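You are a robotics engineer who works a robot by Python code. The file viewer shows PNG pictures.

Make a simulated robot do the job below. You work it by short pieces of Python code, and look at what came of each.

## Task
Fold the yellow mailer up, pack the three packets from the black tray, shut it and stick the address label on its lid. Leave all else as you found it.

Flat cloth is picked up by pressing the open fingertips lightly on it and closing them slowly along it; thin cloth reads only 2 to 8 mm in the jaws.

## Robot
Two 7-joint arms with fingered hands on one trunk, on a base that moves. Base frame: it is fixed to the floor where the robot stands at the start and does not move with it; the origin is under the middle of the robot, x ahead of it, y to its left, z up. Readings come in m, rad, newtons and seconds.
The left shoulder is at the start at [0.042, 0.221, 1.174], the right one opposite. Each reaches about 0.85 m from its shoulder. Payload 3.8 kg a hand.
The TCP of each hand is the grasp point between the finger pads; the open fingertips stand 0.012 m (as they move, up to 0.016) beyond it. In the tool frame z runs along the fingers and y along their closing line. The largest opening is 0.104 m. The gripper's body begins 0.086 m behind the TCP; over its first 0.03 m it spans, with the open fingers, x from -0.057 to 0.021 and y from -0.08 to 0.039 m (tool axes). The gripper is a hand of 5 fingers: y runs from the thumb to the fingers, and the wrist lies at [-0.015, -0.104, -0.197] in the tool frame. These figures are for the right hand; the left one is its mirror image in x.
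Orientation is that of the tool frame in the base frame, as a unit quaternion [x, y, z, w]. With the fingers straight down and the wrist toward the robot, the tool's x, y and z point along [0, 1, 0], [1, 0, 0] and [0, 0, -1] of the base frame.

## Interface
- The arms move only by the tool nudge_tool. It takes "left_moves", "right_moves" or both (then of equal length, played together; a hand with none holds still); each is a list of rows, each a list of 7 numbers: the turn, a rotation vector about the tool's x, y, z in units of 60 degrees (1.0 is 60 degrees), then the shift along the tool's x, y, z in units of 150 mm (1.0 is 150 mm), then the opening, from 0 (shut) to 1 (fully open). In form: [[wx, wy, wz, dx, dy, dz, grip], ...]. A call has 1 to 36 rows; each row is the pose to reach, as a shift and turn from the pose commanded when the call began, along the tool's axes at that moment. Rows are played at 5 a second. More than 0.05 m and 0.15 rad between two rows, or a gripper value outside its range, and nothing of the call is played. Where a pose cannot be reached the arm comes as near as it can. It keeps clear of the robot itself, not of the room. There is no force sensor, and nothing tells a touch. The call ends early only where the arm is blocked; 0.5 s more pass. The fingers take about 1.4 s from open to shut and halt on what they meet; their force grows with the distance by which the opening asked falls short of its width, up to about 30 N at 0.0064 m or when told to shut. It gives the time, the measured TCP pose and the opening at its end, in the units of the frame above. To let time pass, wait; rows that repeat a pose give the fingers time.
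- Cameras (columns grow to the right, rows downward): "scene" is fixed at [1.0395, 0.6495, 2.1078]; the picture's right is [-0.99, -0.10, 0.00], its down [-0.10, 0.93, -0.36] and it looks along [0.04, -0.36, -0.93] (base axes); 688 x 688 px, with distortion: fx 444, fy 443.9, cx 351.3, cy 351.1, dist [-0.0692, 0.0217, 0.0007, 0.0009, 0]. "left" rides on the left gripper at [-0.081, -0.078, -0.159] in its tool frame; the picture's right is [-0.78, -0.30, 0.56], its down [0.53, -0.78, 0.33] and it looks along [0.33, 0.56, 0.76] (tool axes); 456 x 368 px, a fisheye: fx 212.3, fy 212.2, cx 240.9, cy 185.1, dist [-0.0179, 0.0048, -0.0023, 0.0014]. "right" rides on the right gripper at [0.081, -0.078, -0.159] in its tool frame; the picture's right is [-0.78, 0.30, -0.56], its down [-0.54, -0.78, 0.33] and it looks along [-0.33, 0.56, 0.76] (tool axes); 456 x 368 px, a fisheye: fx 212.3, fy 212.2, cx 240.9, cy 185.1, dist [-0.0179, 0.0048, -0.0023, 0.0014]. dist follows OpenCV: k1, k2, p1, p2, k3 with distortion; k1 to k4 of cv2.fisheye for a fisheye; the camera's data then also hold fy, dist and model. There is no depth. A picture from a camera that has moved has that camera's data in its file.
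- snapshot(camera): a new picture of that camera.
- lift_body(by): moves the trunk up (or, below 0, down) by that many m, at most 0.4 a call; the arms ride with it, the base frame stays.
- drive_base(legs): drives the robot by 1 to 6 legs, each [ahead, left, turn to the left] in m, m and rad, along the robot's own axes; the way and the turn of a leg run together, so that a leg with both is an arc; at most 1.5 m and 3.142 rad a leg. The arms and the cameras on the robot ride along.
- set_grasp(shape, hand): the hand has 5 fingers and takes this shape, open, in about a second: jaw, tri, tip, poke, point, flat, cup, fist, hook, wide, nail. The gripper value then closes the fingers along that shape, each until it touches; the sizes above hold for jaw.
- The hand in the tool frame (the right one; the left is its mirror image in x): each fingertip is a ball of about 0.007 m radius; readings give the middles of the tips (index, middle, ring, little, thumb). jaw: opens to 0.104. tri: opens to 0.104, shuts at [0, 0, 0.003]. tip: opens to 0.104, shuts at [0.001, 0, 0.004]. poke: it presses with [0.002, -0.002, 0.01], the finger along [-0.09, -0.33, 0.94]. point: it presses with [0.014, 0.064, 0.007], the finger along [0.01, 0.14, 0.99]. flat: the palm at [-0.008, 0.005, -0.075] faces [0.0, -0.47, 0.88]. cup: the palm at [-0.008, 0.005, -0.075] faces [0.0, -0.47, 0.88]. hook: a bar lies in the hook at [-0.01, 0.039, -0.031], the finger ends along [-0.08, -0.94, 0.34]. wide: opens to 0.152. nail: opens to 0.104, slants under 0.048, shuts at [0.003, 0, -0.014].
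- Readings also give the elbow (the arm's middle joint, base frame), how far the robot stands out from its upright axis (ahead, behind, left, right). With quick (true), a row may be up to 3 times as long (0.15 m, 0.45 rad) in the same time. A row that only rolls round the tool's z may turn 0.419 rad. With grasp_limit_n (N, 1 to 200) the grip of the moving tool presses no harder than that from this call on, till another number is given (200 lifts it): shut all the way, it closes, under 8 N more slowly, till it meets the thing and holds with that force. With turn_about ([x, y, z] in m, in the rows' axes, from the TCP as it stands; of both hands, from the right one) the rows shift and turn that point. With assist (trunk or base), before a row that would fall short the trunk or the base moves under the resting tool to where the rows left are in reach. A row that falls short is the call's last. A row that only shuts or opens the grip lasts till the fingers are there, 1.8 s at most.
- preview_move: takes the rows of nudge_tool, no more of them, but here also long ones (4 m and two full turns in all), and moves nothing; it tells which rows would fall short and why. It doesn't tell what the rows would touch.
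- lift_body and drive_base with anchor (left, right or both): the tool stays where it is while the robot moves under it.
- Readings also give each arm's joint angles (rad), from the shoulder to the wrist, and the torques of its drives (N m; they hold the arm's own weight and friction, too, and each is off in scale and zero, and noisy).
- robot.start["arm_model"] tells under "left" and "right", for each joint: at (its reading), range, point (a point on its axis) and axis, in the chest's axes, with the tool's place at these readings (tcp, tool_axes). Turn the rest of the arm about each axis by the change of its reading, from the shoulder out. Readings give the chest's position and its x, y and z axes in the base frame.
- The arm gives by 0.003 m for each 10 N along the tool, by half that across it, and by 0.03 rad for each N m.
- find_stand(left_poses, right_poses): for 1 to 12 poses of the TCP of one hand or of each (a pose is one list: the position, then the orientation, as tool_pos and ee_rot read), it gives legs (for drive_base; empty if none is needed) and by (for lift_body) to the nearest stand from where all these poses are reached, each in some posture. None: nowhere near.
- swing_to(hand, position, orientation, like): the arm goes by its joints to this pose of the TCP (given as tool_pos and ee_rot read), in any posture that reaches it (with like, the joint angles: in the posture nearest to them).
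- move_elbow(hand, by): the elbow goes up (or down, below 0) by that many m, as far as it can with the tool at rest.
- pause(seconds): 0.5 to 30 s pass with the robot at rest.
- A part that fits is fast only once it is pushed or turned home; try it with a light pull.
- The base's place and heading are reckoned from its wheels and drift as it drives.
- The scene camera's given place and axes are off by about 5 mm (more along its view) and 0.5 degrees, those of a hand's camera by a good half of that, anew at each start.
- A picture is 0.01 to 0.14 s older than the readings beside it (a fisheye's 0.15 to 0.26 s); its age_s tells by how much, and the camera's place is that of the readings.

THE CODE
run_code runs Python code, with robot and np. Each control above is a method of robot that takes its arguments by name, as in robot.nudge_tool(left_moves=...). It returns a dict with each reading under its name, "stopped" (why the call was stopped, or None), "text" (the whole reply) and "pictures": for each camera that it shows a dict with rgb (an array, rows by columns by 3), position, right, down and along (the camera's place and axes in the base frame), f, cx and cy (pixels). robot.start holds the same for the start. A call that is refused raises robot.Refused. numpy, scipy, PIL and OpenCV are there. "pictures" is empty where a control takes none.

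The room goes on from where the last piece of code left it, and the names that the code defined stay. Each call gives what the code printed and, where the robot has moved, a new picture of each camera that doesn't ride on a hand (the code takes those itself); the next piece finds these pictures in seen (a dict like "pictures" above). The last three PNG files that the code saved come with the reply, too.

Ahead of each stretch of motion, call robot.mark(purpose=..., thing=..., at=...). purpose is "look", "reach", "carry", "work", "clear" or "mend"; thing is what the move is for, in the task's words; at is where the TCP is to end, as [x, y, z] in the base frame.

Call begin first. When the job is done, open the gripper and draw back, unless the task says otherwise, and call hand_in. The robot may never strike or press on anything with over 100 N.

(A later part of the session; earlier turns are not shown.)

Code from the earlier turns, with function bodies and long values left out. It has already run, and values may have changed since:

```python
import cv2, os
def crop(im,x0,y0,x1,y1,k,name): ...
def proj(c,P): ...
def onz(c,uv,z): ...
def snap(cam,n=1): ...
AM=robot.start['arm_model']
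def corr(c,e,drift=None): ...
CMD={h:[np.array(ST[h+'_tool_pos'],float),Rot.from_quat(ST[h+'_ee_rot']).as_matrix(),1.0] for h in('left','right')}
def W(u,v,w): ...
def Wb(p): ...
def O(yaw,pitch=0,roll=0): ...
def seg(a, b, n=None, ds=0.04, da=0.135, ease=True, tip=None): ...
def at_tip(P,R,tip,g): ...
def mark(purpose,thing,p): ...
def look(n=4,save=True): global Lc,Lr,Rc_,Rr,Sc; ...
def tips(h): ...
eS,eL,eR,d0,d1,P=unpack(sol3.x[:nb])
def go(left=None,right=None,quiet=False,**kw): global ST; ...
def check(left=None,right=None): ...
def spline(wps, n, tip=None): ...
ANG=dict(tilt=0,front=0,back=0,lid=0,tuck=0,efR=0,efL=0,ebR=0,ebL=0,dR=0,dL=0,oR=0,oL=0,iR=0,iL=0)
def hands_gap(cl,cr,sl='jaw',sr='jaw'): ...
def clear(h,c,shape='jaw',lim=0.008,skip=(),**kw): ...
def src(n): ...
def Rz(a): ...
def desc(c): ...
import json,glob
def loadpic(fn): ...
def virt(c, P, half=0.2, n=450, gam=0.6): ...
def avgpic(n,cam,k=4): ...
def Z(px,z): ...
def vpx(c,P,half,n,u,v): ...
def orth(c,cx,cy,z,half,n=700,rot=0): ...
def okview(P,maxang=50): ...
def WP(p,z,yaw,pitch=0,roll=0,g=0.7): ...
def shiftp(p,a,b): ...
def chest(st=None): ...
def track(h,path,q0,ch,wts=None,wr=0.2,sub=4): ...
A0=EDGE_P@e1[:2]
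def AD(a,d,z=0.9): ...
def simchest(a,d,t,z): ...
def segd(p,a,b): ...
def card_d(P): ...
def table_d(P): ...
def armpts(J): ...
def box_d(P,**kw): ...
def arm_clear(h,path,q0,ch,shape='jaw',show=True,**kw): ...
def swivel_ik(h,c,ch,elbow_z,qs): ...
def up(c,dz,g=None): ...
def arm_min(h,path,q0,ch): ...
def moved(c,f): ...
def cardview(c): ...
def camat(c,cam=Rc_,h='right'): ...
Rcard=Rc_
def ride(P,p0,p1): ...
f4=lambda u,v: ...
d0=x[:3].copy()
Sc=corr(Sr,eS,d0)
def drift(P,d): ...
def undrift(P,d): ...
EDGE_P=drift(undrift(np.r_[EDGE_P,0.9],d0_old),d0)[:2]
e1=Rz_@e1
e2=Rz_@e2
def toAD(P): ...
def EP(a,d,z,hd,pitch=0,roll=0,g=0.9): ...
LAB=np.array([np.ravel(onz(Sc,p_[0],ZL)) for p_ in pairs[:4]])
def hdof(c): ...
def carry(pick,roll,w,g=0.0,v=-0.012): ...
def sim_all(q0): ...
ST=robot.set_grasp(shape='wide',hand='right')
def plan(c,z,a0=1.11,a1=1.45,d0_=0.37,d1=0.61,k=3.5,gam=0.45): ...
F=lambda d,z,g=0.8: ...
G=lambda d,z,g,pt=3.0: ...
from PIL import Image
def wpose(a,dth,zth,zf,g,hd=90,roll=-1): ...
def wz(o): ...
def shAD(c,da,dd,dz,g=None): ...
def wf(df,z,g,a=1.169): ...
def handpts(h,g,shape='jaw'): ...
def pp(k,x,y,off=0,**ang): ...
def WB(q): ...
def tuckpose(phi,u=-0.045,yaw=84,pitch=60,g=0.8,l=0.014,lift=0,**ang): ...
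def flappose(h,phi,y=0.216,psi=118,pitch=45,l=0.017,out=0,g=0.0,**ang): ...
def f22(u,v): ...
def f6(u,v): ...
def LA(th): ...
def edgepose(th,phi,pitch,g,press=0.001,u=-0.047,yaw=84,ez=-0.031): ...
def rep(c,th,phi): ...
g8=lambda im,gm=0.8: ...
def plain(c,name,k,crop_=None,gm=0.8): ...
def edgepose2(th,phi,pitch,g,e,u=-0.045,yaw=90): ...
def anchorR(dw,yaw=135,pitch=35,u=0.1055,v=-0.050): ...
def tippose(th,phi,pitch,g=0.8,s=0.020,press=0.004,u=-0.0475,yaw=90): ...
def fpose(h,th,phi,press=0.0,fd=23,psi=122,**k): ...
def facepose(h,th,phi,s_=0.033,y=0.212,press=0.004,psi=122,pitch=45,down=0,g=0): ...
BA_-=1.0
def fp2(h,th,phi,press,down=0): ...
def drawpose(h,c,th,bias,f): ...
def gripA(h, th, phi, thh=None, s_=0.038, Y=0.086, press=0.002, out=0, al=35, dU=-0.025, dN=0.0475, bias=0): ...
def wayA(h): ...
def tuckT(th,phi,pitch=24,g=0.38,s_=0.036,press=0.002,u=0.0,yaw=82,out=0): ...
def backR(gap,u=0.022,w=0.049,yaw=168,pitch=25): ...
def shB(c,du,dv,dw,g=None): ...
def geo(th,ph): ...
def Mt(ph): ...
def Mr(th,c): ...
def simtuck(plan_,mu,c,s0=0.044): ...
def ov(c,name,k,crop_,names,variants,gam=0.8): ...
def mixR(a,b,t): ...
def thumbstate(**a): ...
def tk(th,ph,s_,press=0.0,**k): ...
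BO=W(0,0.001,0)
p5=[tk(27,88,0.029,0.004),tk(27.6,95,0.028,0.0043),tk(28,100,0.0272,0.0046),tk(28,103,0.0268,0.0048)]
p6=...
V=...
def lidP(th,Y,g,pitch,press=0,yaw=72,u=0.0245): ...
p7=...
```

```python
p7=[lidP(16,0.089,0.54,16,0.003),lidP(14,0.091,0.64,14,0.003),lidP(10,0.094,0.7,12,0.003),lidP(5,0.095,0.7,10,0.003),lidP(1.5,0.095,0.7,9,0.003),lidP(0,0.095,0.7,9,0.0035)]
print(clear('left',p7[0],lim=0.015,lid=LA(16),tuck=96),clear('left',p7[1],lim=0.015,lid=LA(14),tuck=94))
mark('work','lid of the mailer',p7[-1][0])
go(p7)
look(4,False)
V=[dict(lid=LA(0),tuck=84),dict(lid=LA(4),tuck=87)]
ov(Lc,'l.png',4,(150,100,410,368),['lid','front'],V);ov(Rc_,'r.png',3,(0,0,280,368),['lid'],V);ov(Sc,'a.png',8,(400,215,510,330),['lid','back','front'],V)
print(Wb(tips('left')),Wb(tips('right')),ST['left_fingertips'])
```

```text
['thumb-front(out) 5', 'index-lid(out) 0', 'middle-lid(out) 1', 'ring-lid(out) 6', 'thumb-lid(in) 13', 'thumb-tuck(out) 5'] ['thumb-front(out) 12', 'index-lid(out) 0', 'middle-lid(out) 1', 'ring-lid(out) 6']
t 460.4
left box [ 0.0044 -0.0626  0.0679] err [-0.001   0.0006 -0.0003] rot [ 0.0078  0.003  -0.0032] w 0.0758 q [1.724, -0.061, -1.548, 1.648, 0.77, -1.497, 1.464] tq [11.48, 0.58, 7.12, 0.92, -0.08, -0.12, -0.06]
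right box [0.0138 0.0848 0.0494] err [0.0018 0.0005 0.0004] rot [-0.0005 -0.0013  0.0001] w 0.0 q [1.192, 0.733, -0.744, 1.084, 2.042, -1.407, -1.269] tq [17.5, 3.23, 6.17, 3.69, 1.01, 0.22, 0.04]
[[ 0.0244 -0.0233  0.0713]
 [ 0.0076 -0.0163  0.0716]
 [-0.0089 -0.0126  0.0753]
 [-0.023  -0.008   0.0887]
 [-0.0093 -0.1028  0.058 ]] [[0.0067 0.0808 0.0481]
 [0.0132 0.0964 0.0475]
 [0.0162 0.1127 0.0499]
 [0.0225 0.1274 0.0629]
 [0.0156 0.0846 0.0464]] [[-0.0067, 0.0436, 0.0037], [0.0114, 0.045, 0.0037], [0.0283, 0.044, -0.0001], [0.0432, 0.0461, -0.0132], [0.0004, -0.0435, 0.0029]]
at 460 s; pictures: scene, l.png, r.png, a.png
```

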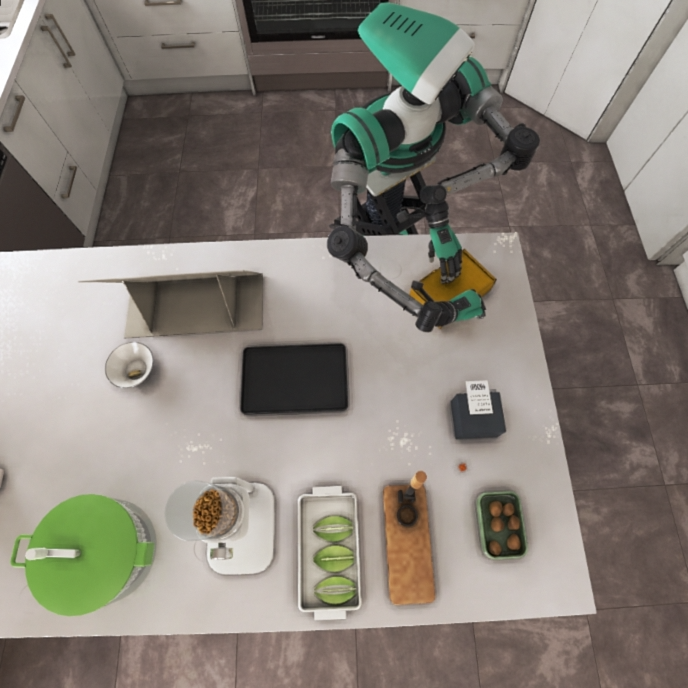

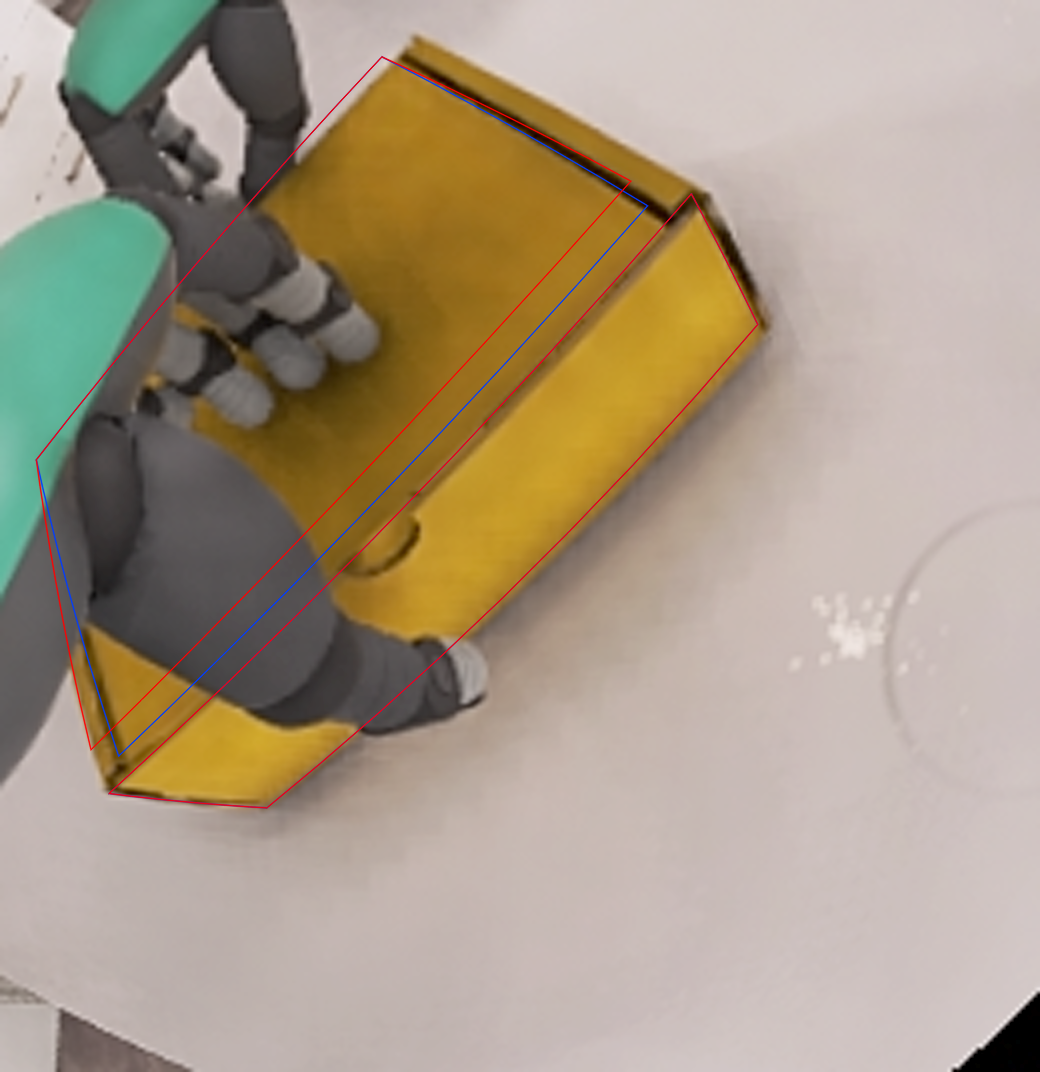

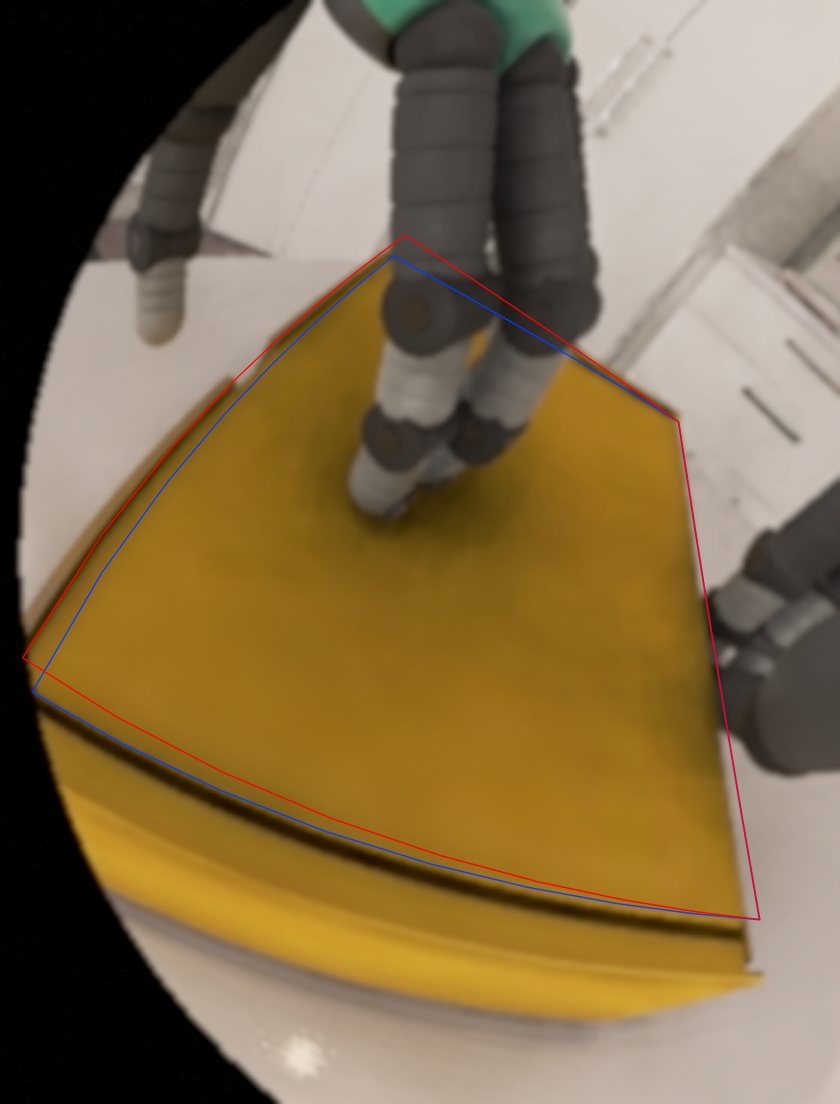

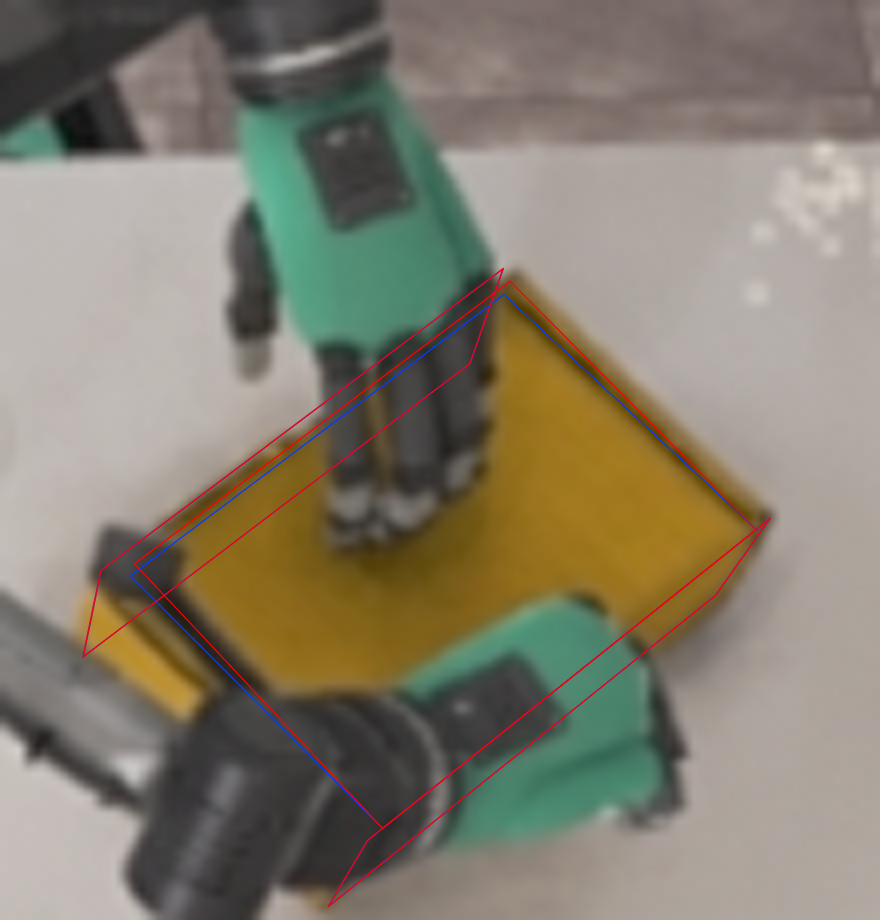

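```python
ANG.update(lid=LA(0),tuck=86)
S8=snap('scene',8);S8c=corr(S8,eS,d0)
crop((255*(S8['rgb']/255.)**0.9).astype(np.uint8),435,365,525,455,10,'a.png')
crop((255*(Lr['rgb']/255.)**0.8).astype(np.uint8),0,0,456,368,2.2,'l.png')
print(LAB,[np.round(toAD(p),4) for p in LAB])
for h in('left','right'): print(h,np.round(AM[h]['range'],2).tolist())
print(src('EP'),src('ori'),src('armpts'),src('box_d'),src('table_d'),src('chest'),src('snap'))
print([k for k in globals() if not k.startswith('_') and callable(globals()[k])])
```

```text
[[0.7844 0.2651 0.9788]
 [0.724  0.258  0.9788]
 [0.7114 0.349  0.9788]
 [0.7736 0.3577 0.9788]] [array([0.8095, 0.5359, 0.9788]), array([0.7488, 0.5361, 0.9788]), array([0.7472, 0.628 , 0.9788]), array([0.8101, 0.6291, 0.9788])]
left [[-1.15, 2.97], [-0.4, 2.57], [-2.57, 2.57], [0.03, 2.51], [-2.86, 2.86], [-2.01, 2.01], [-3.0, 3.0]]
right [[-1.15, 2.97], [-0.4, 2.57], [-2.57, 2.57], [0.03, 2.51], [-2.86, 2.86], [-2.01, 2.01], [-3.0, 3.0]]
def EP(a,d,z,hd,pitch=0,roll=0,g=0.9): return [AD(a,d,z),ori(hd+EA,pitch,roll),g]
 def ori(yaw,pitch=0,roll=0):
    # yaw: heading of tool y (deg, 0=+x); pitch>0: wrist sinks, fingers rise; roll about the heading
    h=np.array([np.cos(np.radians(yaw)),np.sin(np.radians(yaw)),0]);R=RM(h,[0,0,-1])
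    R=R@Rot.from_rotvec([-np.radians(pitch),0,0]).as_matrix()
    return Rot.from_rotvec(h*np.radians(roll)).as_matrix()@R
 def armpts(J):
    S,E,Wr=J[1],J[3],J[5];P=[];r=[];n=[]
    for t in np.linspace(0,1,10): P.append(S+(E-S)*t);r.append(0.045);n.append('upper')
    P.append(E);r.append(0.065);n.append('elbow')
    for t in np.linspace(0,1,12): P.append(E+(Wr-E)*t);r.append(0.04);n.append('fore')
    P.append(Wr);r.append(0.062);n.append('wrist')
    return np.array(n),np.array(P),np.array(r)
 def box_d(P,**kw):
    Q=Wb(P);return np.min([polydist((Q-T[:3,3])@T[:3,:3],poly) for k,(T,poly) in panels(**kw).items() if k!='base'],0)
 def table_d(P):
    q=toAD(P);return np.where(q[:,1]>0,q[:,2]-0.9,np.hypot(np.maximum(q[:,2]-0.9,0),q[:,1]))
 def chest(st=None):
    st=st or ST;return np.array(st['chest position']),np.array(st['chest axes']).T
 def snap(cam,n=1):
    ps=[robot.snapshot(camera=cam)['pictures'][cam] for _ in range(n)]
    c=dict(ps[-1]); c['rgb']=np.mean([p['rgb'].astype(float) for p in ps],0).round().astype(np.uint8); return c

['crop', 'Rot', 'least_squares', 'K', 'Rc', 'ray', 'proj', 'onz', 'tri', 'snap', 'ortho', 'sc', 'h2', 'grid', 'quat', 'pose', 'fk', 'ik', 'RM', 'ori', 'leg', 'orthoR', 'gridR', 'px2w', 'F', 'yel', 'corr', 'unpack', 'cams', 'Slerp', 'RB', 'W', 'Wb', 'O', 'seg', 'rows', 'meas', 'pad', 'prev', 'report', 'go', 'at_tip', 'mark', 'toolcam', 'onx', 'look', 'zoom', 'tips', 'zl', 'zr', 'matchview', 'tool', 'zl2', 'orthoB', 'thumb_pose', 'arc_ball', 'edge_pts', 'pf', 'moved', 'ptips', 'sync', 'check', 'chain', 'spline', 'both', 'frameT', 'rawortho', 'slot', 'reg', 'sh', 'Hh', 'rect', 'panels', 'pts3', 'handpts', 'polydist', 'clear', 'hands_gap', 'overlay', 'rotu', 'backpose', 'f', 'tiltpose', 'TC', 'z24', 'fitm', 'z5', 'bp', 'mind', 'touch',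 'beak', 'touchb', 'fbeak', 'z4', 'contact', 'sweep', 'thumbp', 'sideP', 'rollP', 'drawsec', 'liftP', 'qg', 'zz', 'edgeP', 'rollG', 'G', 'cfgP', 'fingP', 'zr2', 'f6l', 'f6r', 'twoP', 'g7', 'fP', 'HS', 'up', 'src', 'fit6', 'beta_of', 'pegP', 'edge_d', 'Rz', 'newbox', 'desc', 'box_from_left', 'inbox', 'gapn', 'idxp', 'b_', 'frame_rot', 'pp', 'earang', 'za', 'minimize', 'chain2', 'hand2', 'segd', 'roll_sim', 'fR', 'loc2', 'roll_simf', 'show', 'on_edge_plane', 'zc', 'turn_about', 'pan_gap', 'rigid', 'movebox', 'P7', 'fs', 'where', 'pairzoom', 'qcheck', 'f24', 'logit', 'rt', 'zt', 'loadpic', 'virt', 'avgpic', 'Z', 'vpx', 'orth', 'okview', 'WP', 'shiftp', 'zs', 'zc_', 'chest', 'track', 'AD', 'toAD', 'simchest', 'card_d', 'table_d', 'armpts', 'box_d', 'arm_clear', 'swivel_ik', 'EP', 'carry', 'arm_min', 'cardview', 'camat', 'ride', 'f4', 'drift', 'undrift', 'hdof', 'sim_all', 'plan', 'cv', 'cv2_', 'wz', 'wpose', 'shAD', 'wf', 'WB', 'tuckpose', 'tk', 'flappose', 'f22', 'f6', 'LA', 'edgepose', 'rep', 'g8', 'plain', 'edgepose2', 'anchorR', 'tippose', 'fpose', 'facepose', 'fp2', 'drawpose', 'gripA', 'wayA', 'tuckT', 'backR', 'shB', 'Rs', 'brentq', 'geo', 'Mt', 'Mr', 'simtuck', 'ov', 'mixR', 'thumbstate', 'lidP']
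at 460 s; pictures: a.png, l.png
```

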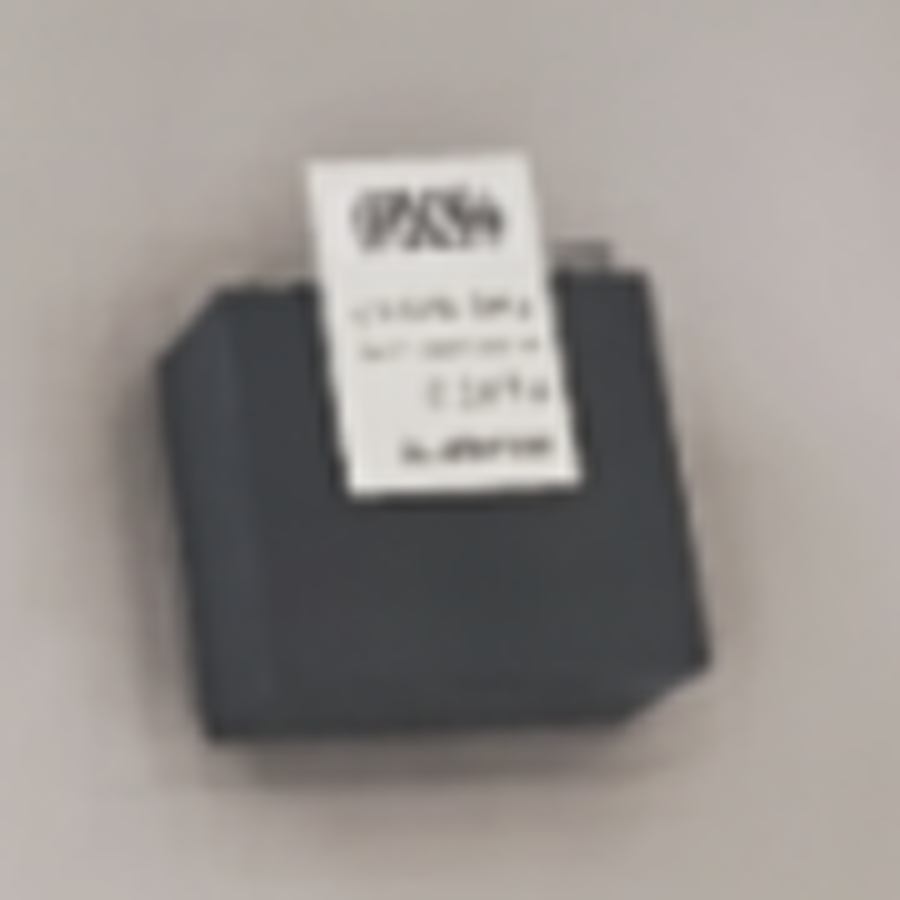

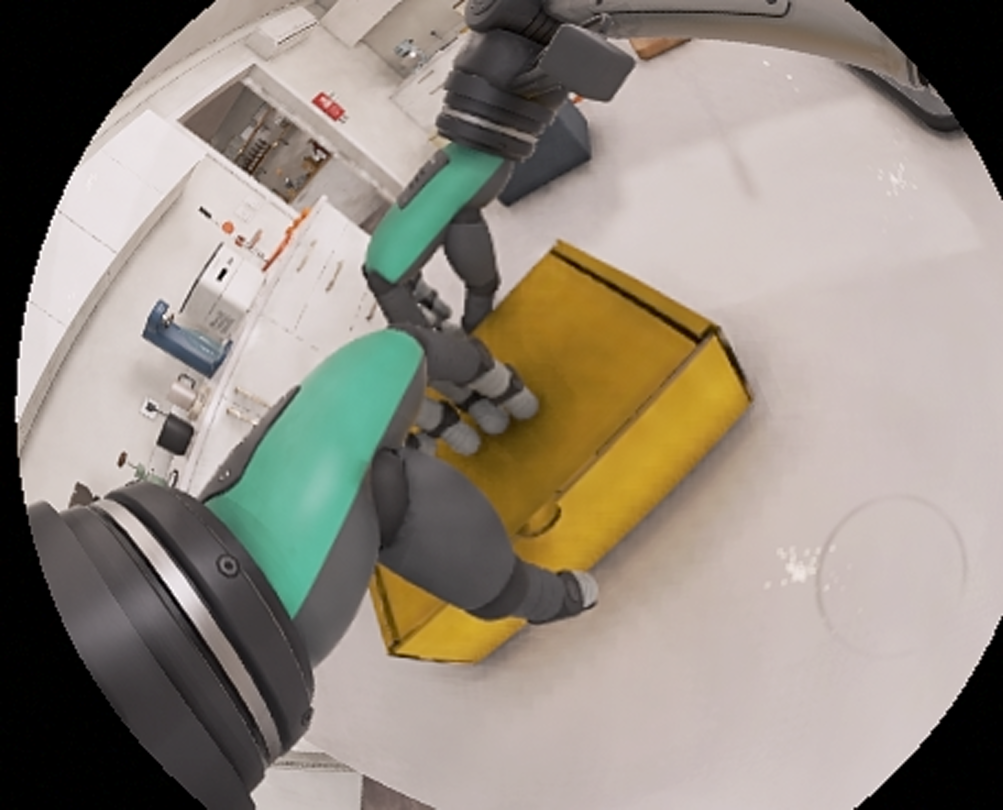

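```python
cr=CMD['right'];q0=ST['right_joint angles'];print(np.round(toAD(cr[0]),3),toAD(BO),BA_)
def PU(a,d,z,hd,tilt,g,roll=0):
    # palm up: tool z along heading hd, tilted down by tilt; thumb on top
    return EP(a,d,z,hd+180,-(90-tilt),roll,g)
def PUB(u,v,w,hd,tilt,g): return [W(u,v,w),O(hd+180,-(90-tilt)),g]
pre=PU(0.779,0.505,0.979,90,0,0.25);gr=PU(0.779,0.548,0.979,90,0,0.25)
print(np.round(pre[1],2))
m1=[AD(0.77,0.36,1.03),mixR(cr,pre,0.3),0.1];m2=[AD(0.785,0.45,1.02),mixR(cr,pre,0.8),0.2]
P1=spline([cr,shB(cr,0,0.02,0.015),m1,m2,pre,gr],None)
o=arm_clear('right',P1,q0,chest())
for x in o[::2]: print(np.round(x[0],2),np.round(toAD(x[1][3]),2),round(x[2],4))
qg=o[-1][0]
lf=PU(0.779,0.52,1.03,90,10,0)
for name,pl_ in(('v 134',PUB(0,-0.035,0.11,90,30,0)),('u 224',PUB(0.035,0,0.11,180,30,0)),('u 224 t40',PUB(0.035,0,0.12,180,40,0))):
    mid=[AD(0.80,0.36,1.07),mixR(lf,pl_,0.55),0]
    P2=spline([gr,lf,mid,pl_],None);print(name,len(P2));o=arm_clear('right',P2,qg,chest())
    for x in o[::3]: print('  ',np.round(x[0],2),np.round(toAD(x[1][3]),2),round(x[2],4))
```

```text
[0.756 0.3   0.949] [0.7974 0.2259 0.9   ] 44.29792874732606
[[ 0.99  0.   -0.12]
 [ 0.12 -0.    0.99]
 [ 0.   -1.   -0.  ]]
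{'arm-table': '87 elbow@0', 'arm-card': '231 elbow@0', 'hand-card': '433 cam@0', 'arm-box': '63 wrist@18', 'hand-box': '19 index@0'} Jmargin 0.38 J6@6 err 0.0000 elbow end [1.02 0.14 1.11] q [ 1.62  0.49 -1.56  0.87  0.66 -1.05 -1.89]
[ 1.27  0.67 -0.76  0.96  2.02 -1.44 -1.29] [1.09 0.14 1.05] 0.0
[ 1.46  0.63 -0.85  0.89  1.87 -1.55 -1.34] [1.07 0.15 1.09] 0.0
[ 1.58  0.63 -0.93  0.92  1.74 -1.62 -1.4 ] [1.06 0.15 1.12] 0.0
[ 1.64  0.61 -1.01  0.95  1.6  -1.63 -1.49] [1.06 0.15 1.13] 0.0
[ 1.68  0.61 -1.1   1.01  1.46 -1.61 -1.57] [1.06 0.15 1.14] 0.0
[ 1.7   0.61 -1.19  1.09  1.31 -1.57 -1.64] [1.06 0.15 1.14] 0.0
[ 1.7   0.63 -1.28  1.17  1.16 -1.51 -1.7 ] [1.06 0.15 1.14] 0.0
[ 1.7   0.65 -1.38  1.23  0.98 -1.43 -1.74] [1.06 0.15 1.14] 0.0
[ 1.65  0.64 -1.5   1.24  0.77 -1.3  -1.75] [1.06 0.15 1.12] 0.0
[ 1.63  0.54 -1.57  0.99  0.64 -1.11 -1.83] [1.03 0.15 1.11] 0.0
v 134 11
{'arm-table': '154 wrist@0', 'arm-card': '150 elbow@10', 'hand-card': '415 cam@10', 'arm-box': '98 wrist@0', 'hand-box': '24 middle@10'} Jmargin 0.24 J4@10 err 0.0000 elbow end [1.2  0.12 1.14] q [ 1.71  1.13 -1.35  2.27  1.34 -1.55 -2.06]
   [ 1.67  0.5  -1.53  0.9   0.74 -1.13 -1.96] [1.02 0.15 1.12] 0.0
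   [ 1.77  0.75 -1.42  1.4   1.   -1.44 -2.1 ] [1.1  0.15 1.15] 0.0
   [ 1.78  0.97 -1.35  1.87  1.22 -1.58 -2.12] [1.16 0.14 1.16] 0.0
   [ 1.72  1.11 -1.34  2.23  1.34 -1.56 -2.07] [1.2  0.13 1.14] 0.0
u 224 20
{'arm-table': '87 elbow@19', 'arm-card': '134 elbow@16', 'hand-card': '389 cuff@15', 'arm-box': '97 wrist@0', 'hand-box': '25 middle@19'} Jmargin 0.00 J7@9 err 0.2412 elbow end [1.19 0.12 1.05] q [ 1.06  0.99 -0.52  1.68  1.63 -1.88 -3.  ]
   [ 1.67  0.51 -1.53  0.91  0.74 -1.13 -1.95] [1.02 0.15 1.12] 0.0
   [ 1.74  0.74 -1.45  1.29  0.95 -1.28 -2.22] [1.09 0.15 1.15] 0.0
   [ 1.75  0.95 -1.4   1.56  1.16 -1.24 -2.58] [1.15 0.14 1.15] 0.0
   [ 1.76  1.09 -1.36  1.67  1.43 -1.24 -3.  ] [1.19 0.13 1.15] 0.0019
   [ 1.71  1.16 -1.28  1.69  1.66 -1.33 -3.  ] [1.21 0.12 1.15] 0.0907
   [ 1.43  1.15 -0.96  1.69  1.73 -1.54 -3.  ] [1.21 0.12 1.11] 0.1673
   [ 1.12  1.03 -0.6   1.68  1.67 -1.82 -3.  ] [1.19 0.12 1.06] 0.2332
u 224 t40 20
{'arm-table': '132 elbow@19', 'arm-card': '147 elbow@17', 'hand-card': '418 cuff@14', 'arm-box': '98 wrist@0', 'hand-box': '40 middle@19'} Jmargin 0.00 J7@9 err 0.2298 elbow end [1.19 0.13 1.1 ] q [ 1.36  1.04 -0.86  1.7   1.64 -1.86 -3.  ]
   [ 1.67  0.51 -1.53  0.91  0.74 -1.14 -1.95] [1.02 0.15 1.12] 0.0
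   [ 1.75  0.72 -1.45  1.27  0.96 -1.3  -2.23] [1.09 0.15 1.15] 0.0
   [ 1.77  0.92 -1.41  1.53  1.16 -1.31 -2.59] [1.14 0.14 1.15] 0.0
   [ 1.79  1.04 -1.37  1.63  1.39 -1.34 -3.  ] [1.18 0.13 1.16] 0.0012
   [ 1.84  1.11 -1.4   1.67  1.61 -1.42 -3.  ] [1.2  0.13 1.16] 0.0837
   [ 1.66  1.11 -1.18  1.68  1.68 -1.6  -3.  ] [1.2  0.13 1.14] 0.1571
   [ 1.42  1.07 -0.93  1.7   1.66 -1.82 -3.  ] [1.19 0.13 1.11] 0.2219
at 460 s; pictures: none, as the robot has not moved
```

```python
import glob
im=cardview(Rcard);Image.fromarray(cv2.resize((255*(im/255.)**0.8).astype(np.uint8),None,fx=1.3,fy=1.3,interpolation=cv2.INTER_CUBIC)).save('a.png')
crop(Rcard['rgb'],0,0,456,368,2.2,'b.png')
```

```text
at 460 s; pictures: a.png, b.png
```

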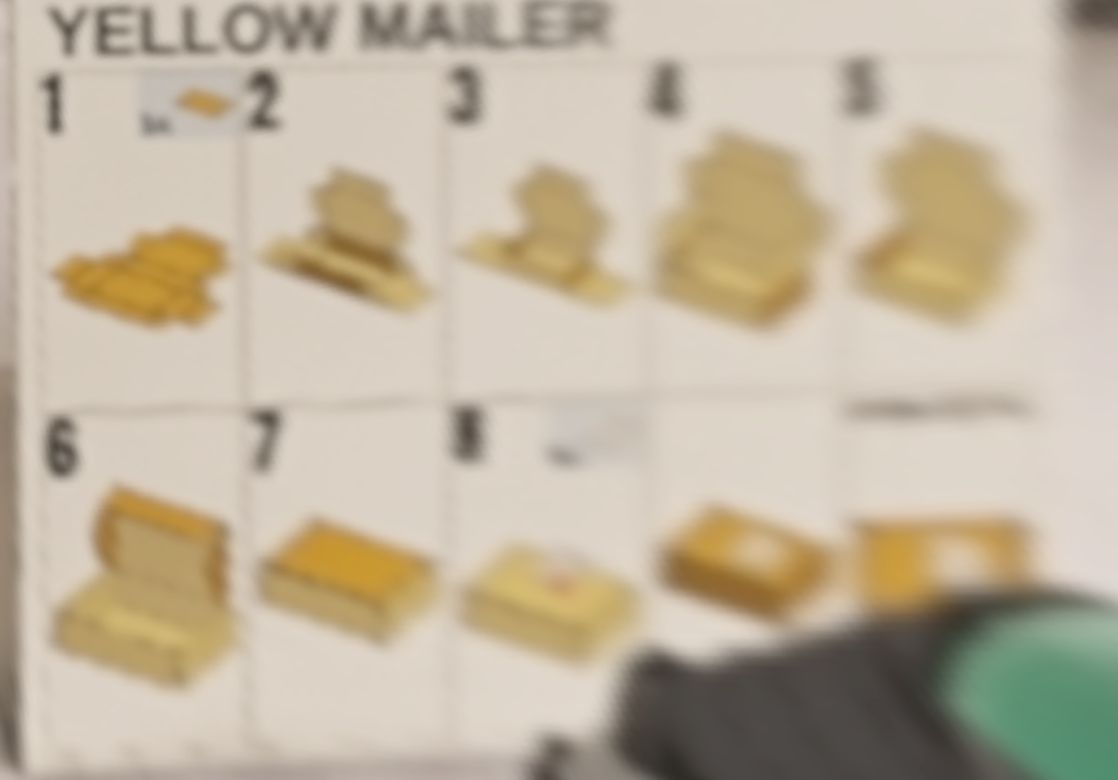

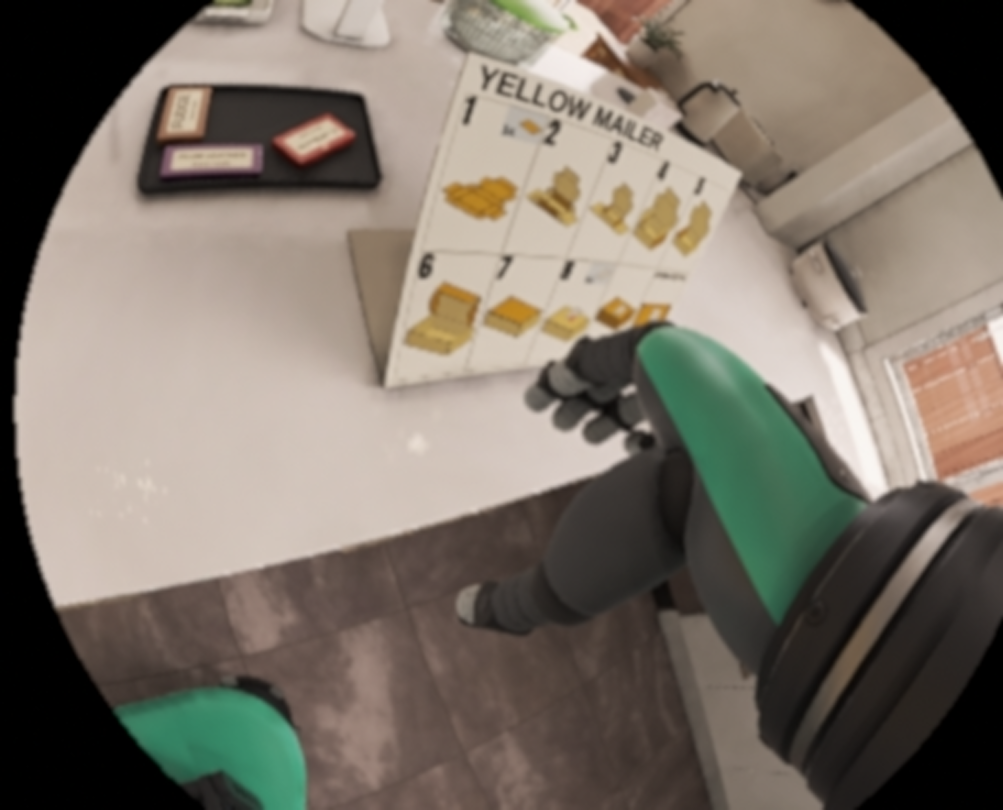

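```python
fs_=sorted(glob.glob('pics/*.json'));print(len(fs_),fs_[:3],fs_[-3:])
def cardpt(X,Y):
    X=np.asarray(X,float);Y=np.asarray(Y,float)
    Q=EDGE_P+(X-A0)[...,None]*e1[:2]+(0.137+0.15*Y)[...,None]*e2[:2];return np.concatenate([Q,(0.903+0.26*Y)[...,None]],-1)
Cq=cardpt([1.62,1.78,1.78,1.62],[0.12,0.12,0.5,0.5]);nrm=np.cross(Cq[1]-Cq[0],Cq[3]-Cq[0])
res=[]
for f_ in fs_:
    j=json.load(open(f_))
    if 'position' not in j: continue
    for k in('position','right','down','along'): j[k]=np.array(j[k])
    if (j['position']-Cq[0])@nrm<0: continue
    try: uv=proj(j,Cq)
    except Exception as e: continue
    if j.get('model','')=='fisheye' or j['cx']<300:
        d=(Cq-j['position']);d/=np.linalg.norm(d,axis=1)[:,None]
        if (d@j['along']).min()<0.35: continue
        if uv[:,0].min()<0 or uv[:,0].max()>456 or uv[:,1].min()<0 or uv[:,1].max()>368: continue
        res.append((cv2.contourArea(uv.astype(np.float32)),f_,np.round(uv.mean(0))))
res.sort(key=lambda x:-x[0]);print(len(res));
seen_=set();sel=[]
for r_ in res:
    key=tuple(np.round(r_[2]/6))
    if key in seen_: continue
    seen_.add(key);sel.append(r_)
for r_ in sel[:12]: print(r_)
```

```text
1988 ['pics/000_left.json', 'pics/000_right.json', 'pics/000_scene.json'] ['pics/997_scene.json', 'pics/998_scene.json', 'pics/999_left.json']
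424
(1210.3036266812123, 'pics/1767_right.json', array([290., 139.]))
(526.7057783468626, 'pics/227_right.json', array([427., 295.]))
(492.9172521289438, 'pics/187_right.json', array([426., 303.]))
(417.363503762288, 'pics/252_right.json', array([419., 258.]))
(388.63077749311924, 'pics/127_right.json', array([424., 315.]))
(383.15147827379405, 'pics/286_right.json', array([429., 249.]))
(347.32505512423813, 'pics/308_right.json', array([428., 266.]))
(341.4709291779436, 'pics/833_left.json', array([316.,  72.]))
(331.71678147278726, 'pics/042_right.json', array([370., 279.]))
(316.8940038899891, 'pics/848_left.json', array([321.,  65.]))
(265.59198610928433, 'pics/1343_left.json', array([166.,  16.]))
(258.00750200045786, 'pics/1720_left.json', array([185.,   8.]))
at 460 s; pictures: none, as the robot has not moved
```

```python
def cv3(c):
    X,Y=np.meshgrid(np.linspace(1.53,1.81,500),np.linspace(0.55,0.08,250));Q=cardpt(X,Y)
    uv=proj(c,Q.reshape(-1,3)).reshape(*X.shape,2).astype(np.float32);return cv2.remap(c['rgb'],uv[...,0],uv[...,1],cv2.INTER_CUBIC)
ims=[]
for r_ in sel[:8]:
    c=loadpic(r_[1]);ims.append(cv3(c))
Image.fromarray(np.vstack([np.hstack(ims[i:i+2]) for i in range(0,8,2)])).save('a.png')
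print([ (round(r_[0]),r_[1]) for r_ in res[:10]])
grp=[r_[1] for r_ in res if r_[0]>1100]
im=np.mean([cv3(loadpic(f_)).astype(float) for f_ in grp],0);bl=cv2.GaussianBlur(im,(0,0),6);im=np.clip(im+1.5*(im-bl),0,255).astype(np.uint8)
Image.fromarray(cv2.resize(im,None,fx=2,fy=2,interpolation=cv2.INTER_CUBIC)).save('b.png')
```

```text
[(1210, 'pics/1767_right.json'), (1210, 'pics/1768_right.json'), (1210, 'pics/1769_right.json'), (1210, 'pics/1770_right.json'), (1210, 'pics/1771_right.json'), (1210, 'pics/1772_right.json'), (1210, 'pics/1773_right.json'), (1210, 'pics/1774_right.json'), (1210, 'pics/1775_right.json'), (1210, 'pics/1776_right.json')]
at 460 s; pictures: a.png, b.png
```

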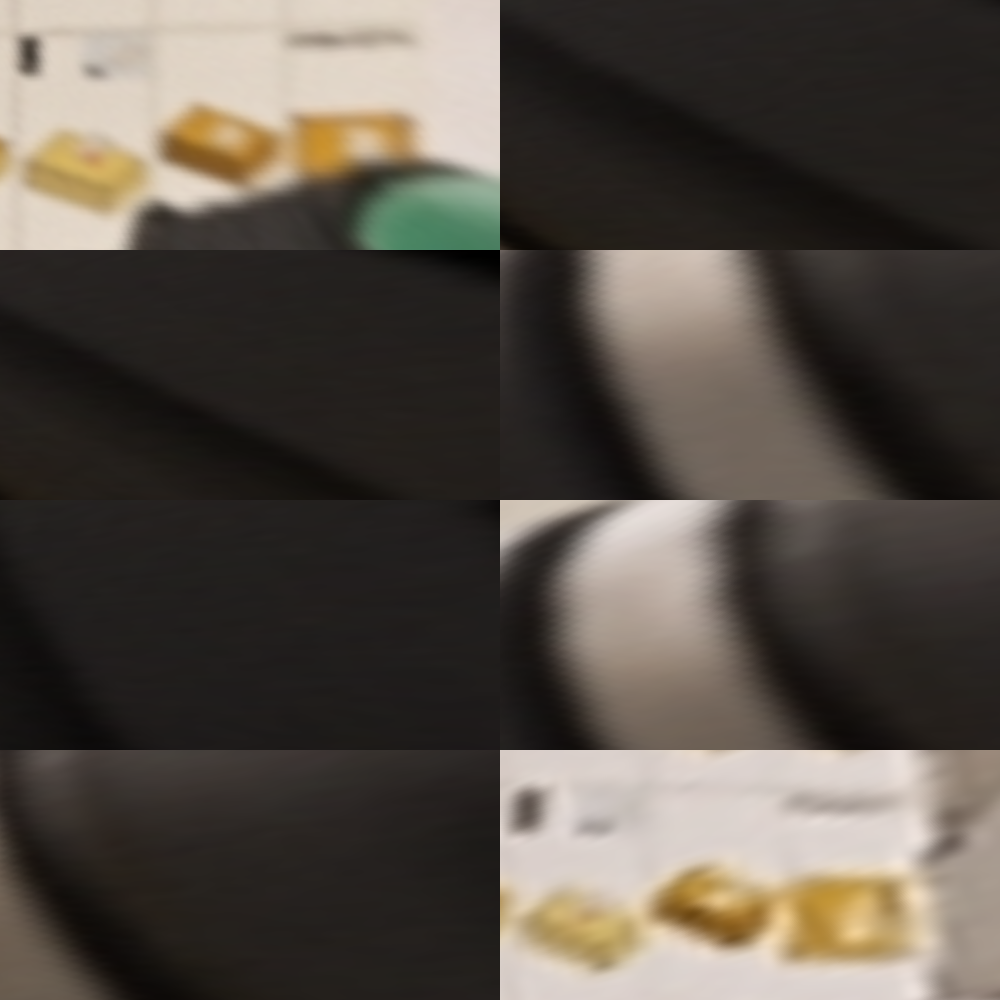

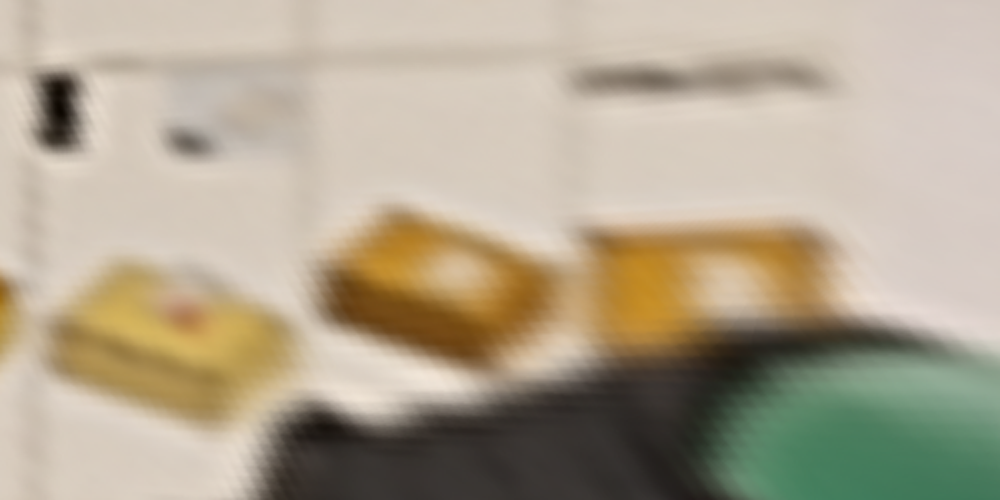

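```python
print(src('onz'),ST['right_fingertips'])
f10=lambda u,v: np.array([435+(u+.5)/10-.5,365+(v+.5)/10-.5])
for nm,p in dict(TL=(225,290),TR=(648,270),BR=(710,665),BL=(275,700),bar1=(555,243),bar2=(612,241),l1=(306,160),l2=(527,152),l3=(582,486),l4=(349,497)).items():
    print(nm,np.round(toAD(onz(S8c,f10(*p),0.977)),4))
for nm,p in dict(fL=(160,355),bL=(205,742),bR=(625,722)).items(): print(nm,np.round(toAD(onz(S8c,f10(*p),0.9)),4))
def prn_d(P):
    q=toAD(P);lo=np.array([0.715,0.558,0.9]);hi=np.array([0.84,0.685,0.979]);return np.linalg.norm(np.maximum(np.maximum(lo-q,q-hi),0),axis=1)
def prn_clear(h,c):
    n,P,r=handpts(h,c[2]);d=prn_d(c[0]+P@c[1].T)-r;return '%s-prn %.0f'%(n[d.argmin()],d.min()*1000)
pre=PU(0.779,0.495,0.982,90,0,0.22)
m0=shB(cr,0.004,0.018,0.012)
m1=[AD(0.765,0.375,1.005),mixR(cr,pre,0.25),0.05];m2=[AD(0.778,0.45,1.005),mixR(cr,pre,0.75),0.18]
P1=spline([cr,m0,m1,m2,pre],None)
lup=shB(CMD['left'],0,0,0.009)
for c in P1: print(np.round(toAD(c[0]),3),clear('right',c,lim=0.03),prn_clear('right',c),hands_gap(lup,c))
arm_clear('right',P1,q0,chest());print(len(P1),check(seg(CMD['left'],lup,3),P1))
```

```text
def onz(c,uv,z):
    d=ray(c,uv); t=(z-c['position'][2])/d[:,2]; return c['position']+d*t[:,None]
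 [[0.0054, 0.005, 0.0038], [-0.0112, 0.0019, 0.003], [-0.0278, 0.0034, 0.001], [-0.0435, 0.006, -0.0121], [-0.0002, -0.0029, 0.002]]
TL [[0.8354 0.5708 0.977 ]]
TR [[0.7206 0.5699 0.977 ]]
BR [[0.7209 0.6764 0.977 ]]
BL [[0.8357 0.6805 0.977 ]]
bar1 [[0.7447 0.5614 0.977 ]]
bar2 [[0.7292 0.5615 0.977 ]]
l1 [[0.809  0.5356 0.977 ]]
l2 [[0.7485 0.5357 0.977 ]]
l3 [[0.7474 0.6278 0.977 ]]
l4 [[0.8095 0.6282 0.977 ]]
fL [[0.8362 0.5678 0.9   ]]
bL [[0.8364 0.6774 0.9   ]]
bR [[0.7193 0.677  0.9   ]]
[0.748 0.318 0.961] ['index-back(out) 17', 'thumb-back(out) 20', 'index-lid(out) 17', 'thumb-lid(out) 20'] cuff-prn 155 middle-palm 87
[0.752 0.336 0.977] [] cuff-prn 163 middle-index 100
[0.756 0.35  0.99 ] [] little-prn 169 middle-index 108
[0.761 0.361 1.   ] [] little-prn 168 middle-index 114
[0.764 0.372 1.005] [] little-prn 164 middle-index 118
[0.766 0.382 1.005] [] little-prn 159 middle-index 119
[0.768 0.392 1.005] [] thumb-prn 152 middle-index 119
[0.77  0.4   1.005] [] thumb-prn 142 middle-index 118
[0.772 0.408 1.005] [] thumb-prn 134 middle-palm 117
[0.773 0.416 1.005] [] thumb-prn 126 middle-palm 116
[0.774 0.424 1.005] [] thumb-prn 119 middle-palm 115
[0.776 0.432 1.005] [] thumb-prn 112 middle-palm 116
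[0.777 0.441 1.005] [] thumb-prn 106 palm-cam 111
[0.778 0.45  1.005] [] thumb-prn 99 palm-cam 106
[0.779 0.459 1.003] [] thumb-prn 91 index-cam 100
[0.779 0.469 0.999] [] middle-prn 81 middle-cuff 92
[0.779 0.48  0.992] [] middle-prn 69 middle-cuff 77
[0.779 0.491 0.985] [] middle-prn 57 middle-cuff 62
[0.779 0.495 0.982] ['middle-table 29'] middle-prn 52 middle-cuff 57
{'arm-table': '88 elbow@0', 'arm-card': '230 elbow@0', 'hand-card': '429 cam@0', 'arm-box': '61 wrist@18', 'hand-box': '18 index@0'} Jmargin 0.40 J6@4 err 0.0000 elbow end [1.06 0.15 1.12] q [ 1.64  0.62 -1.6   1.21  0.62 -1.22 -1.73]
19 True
at 460 s; pictures: scene
```

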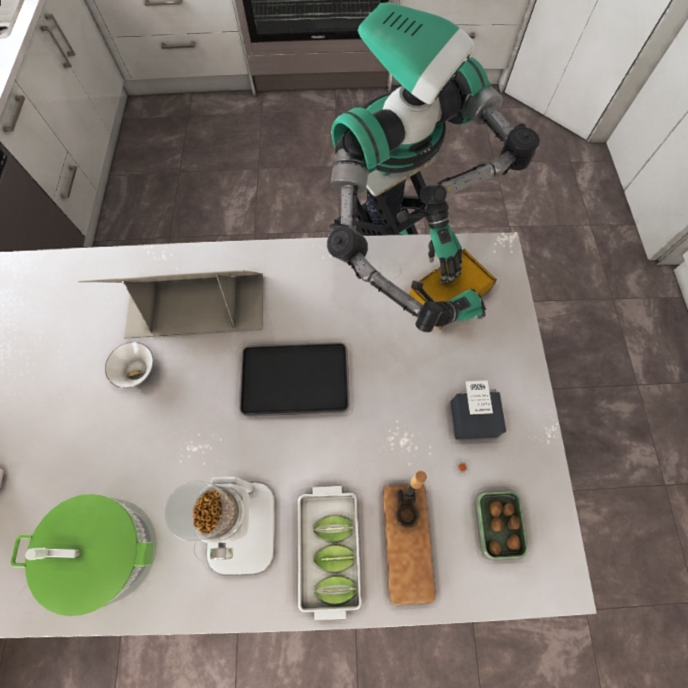

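```python
lup=shB(CMD['left'],0,0,0.010)
mark('clear','lid of the mailer',lup[0])
go(seg(CMD['left'],lup,3))
look(4,False)
V=[dict(lid=LA(0),tuck=84)]
ov(Lc,'l.png',4,(150,100,410,368),[],V);ov(Rc_,'r.png',3,(0,0,280,368),[],V)
print(Wb(tips('left')))
```

```text
t 462.1
left box [ 0.0057 -0.0629  0.079 ] err [0.0003 0.0003 0.0008] rot [ 0.0023  0.0016 -0.0034] w 0.0742 q [1.735, -0.063, -1.525, 1.646, 0.787, -1.511, 1.449] tq [12.55, -0.34, 8.12, -0.34, -0.97, 0.16, -0.04]
right box [0.0141 0.085  0.0496] err [0.0021 0.0006 0.0006] rot [0.0012 0.0013 0.0016] w 0.0 q [1.192, 0.733, -0.744, 1.084, 2.042, -1.407, -1.269] tq [17.08, 2.95, 6.12, 3.54, 1.02, 0.34, -0.03]
[[ 0.0257 -0.0235  0.0822]
 [ 0.0085 -0.0184  0.0823]
 [-0.0076 -0.0128  0.0861]
 [-0.0218 -0.0081  0.0994]
 [-0.008  -0.1031  0.0693]]
at 462 s; pictures: scene, l.png, r.png
```

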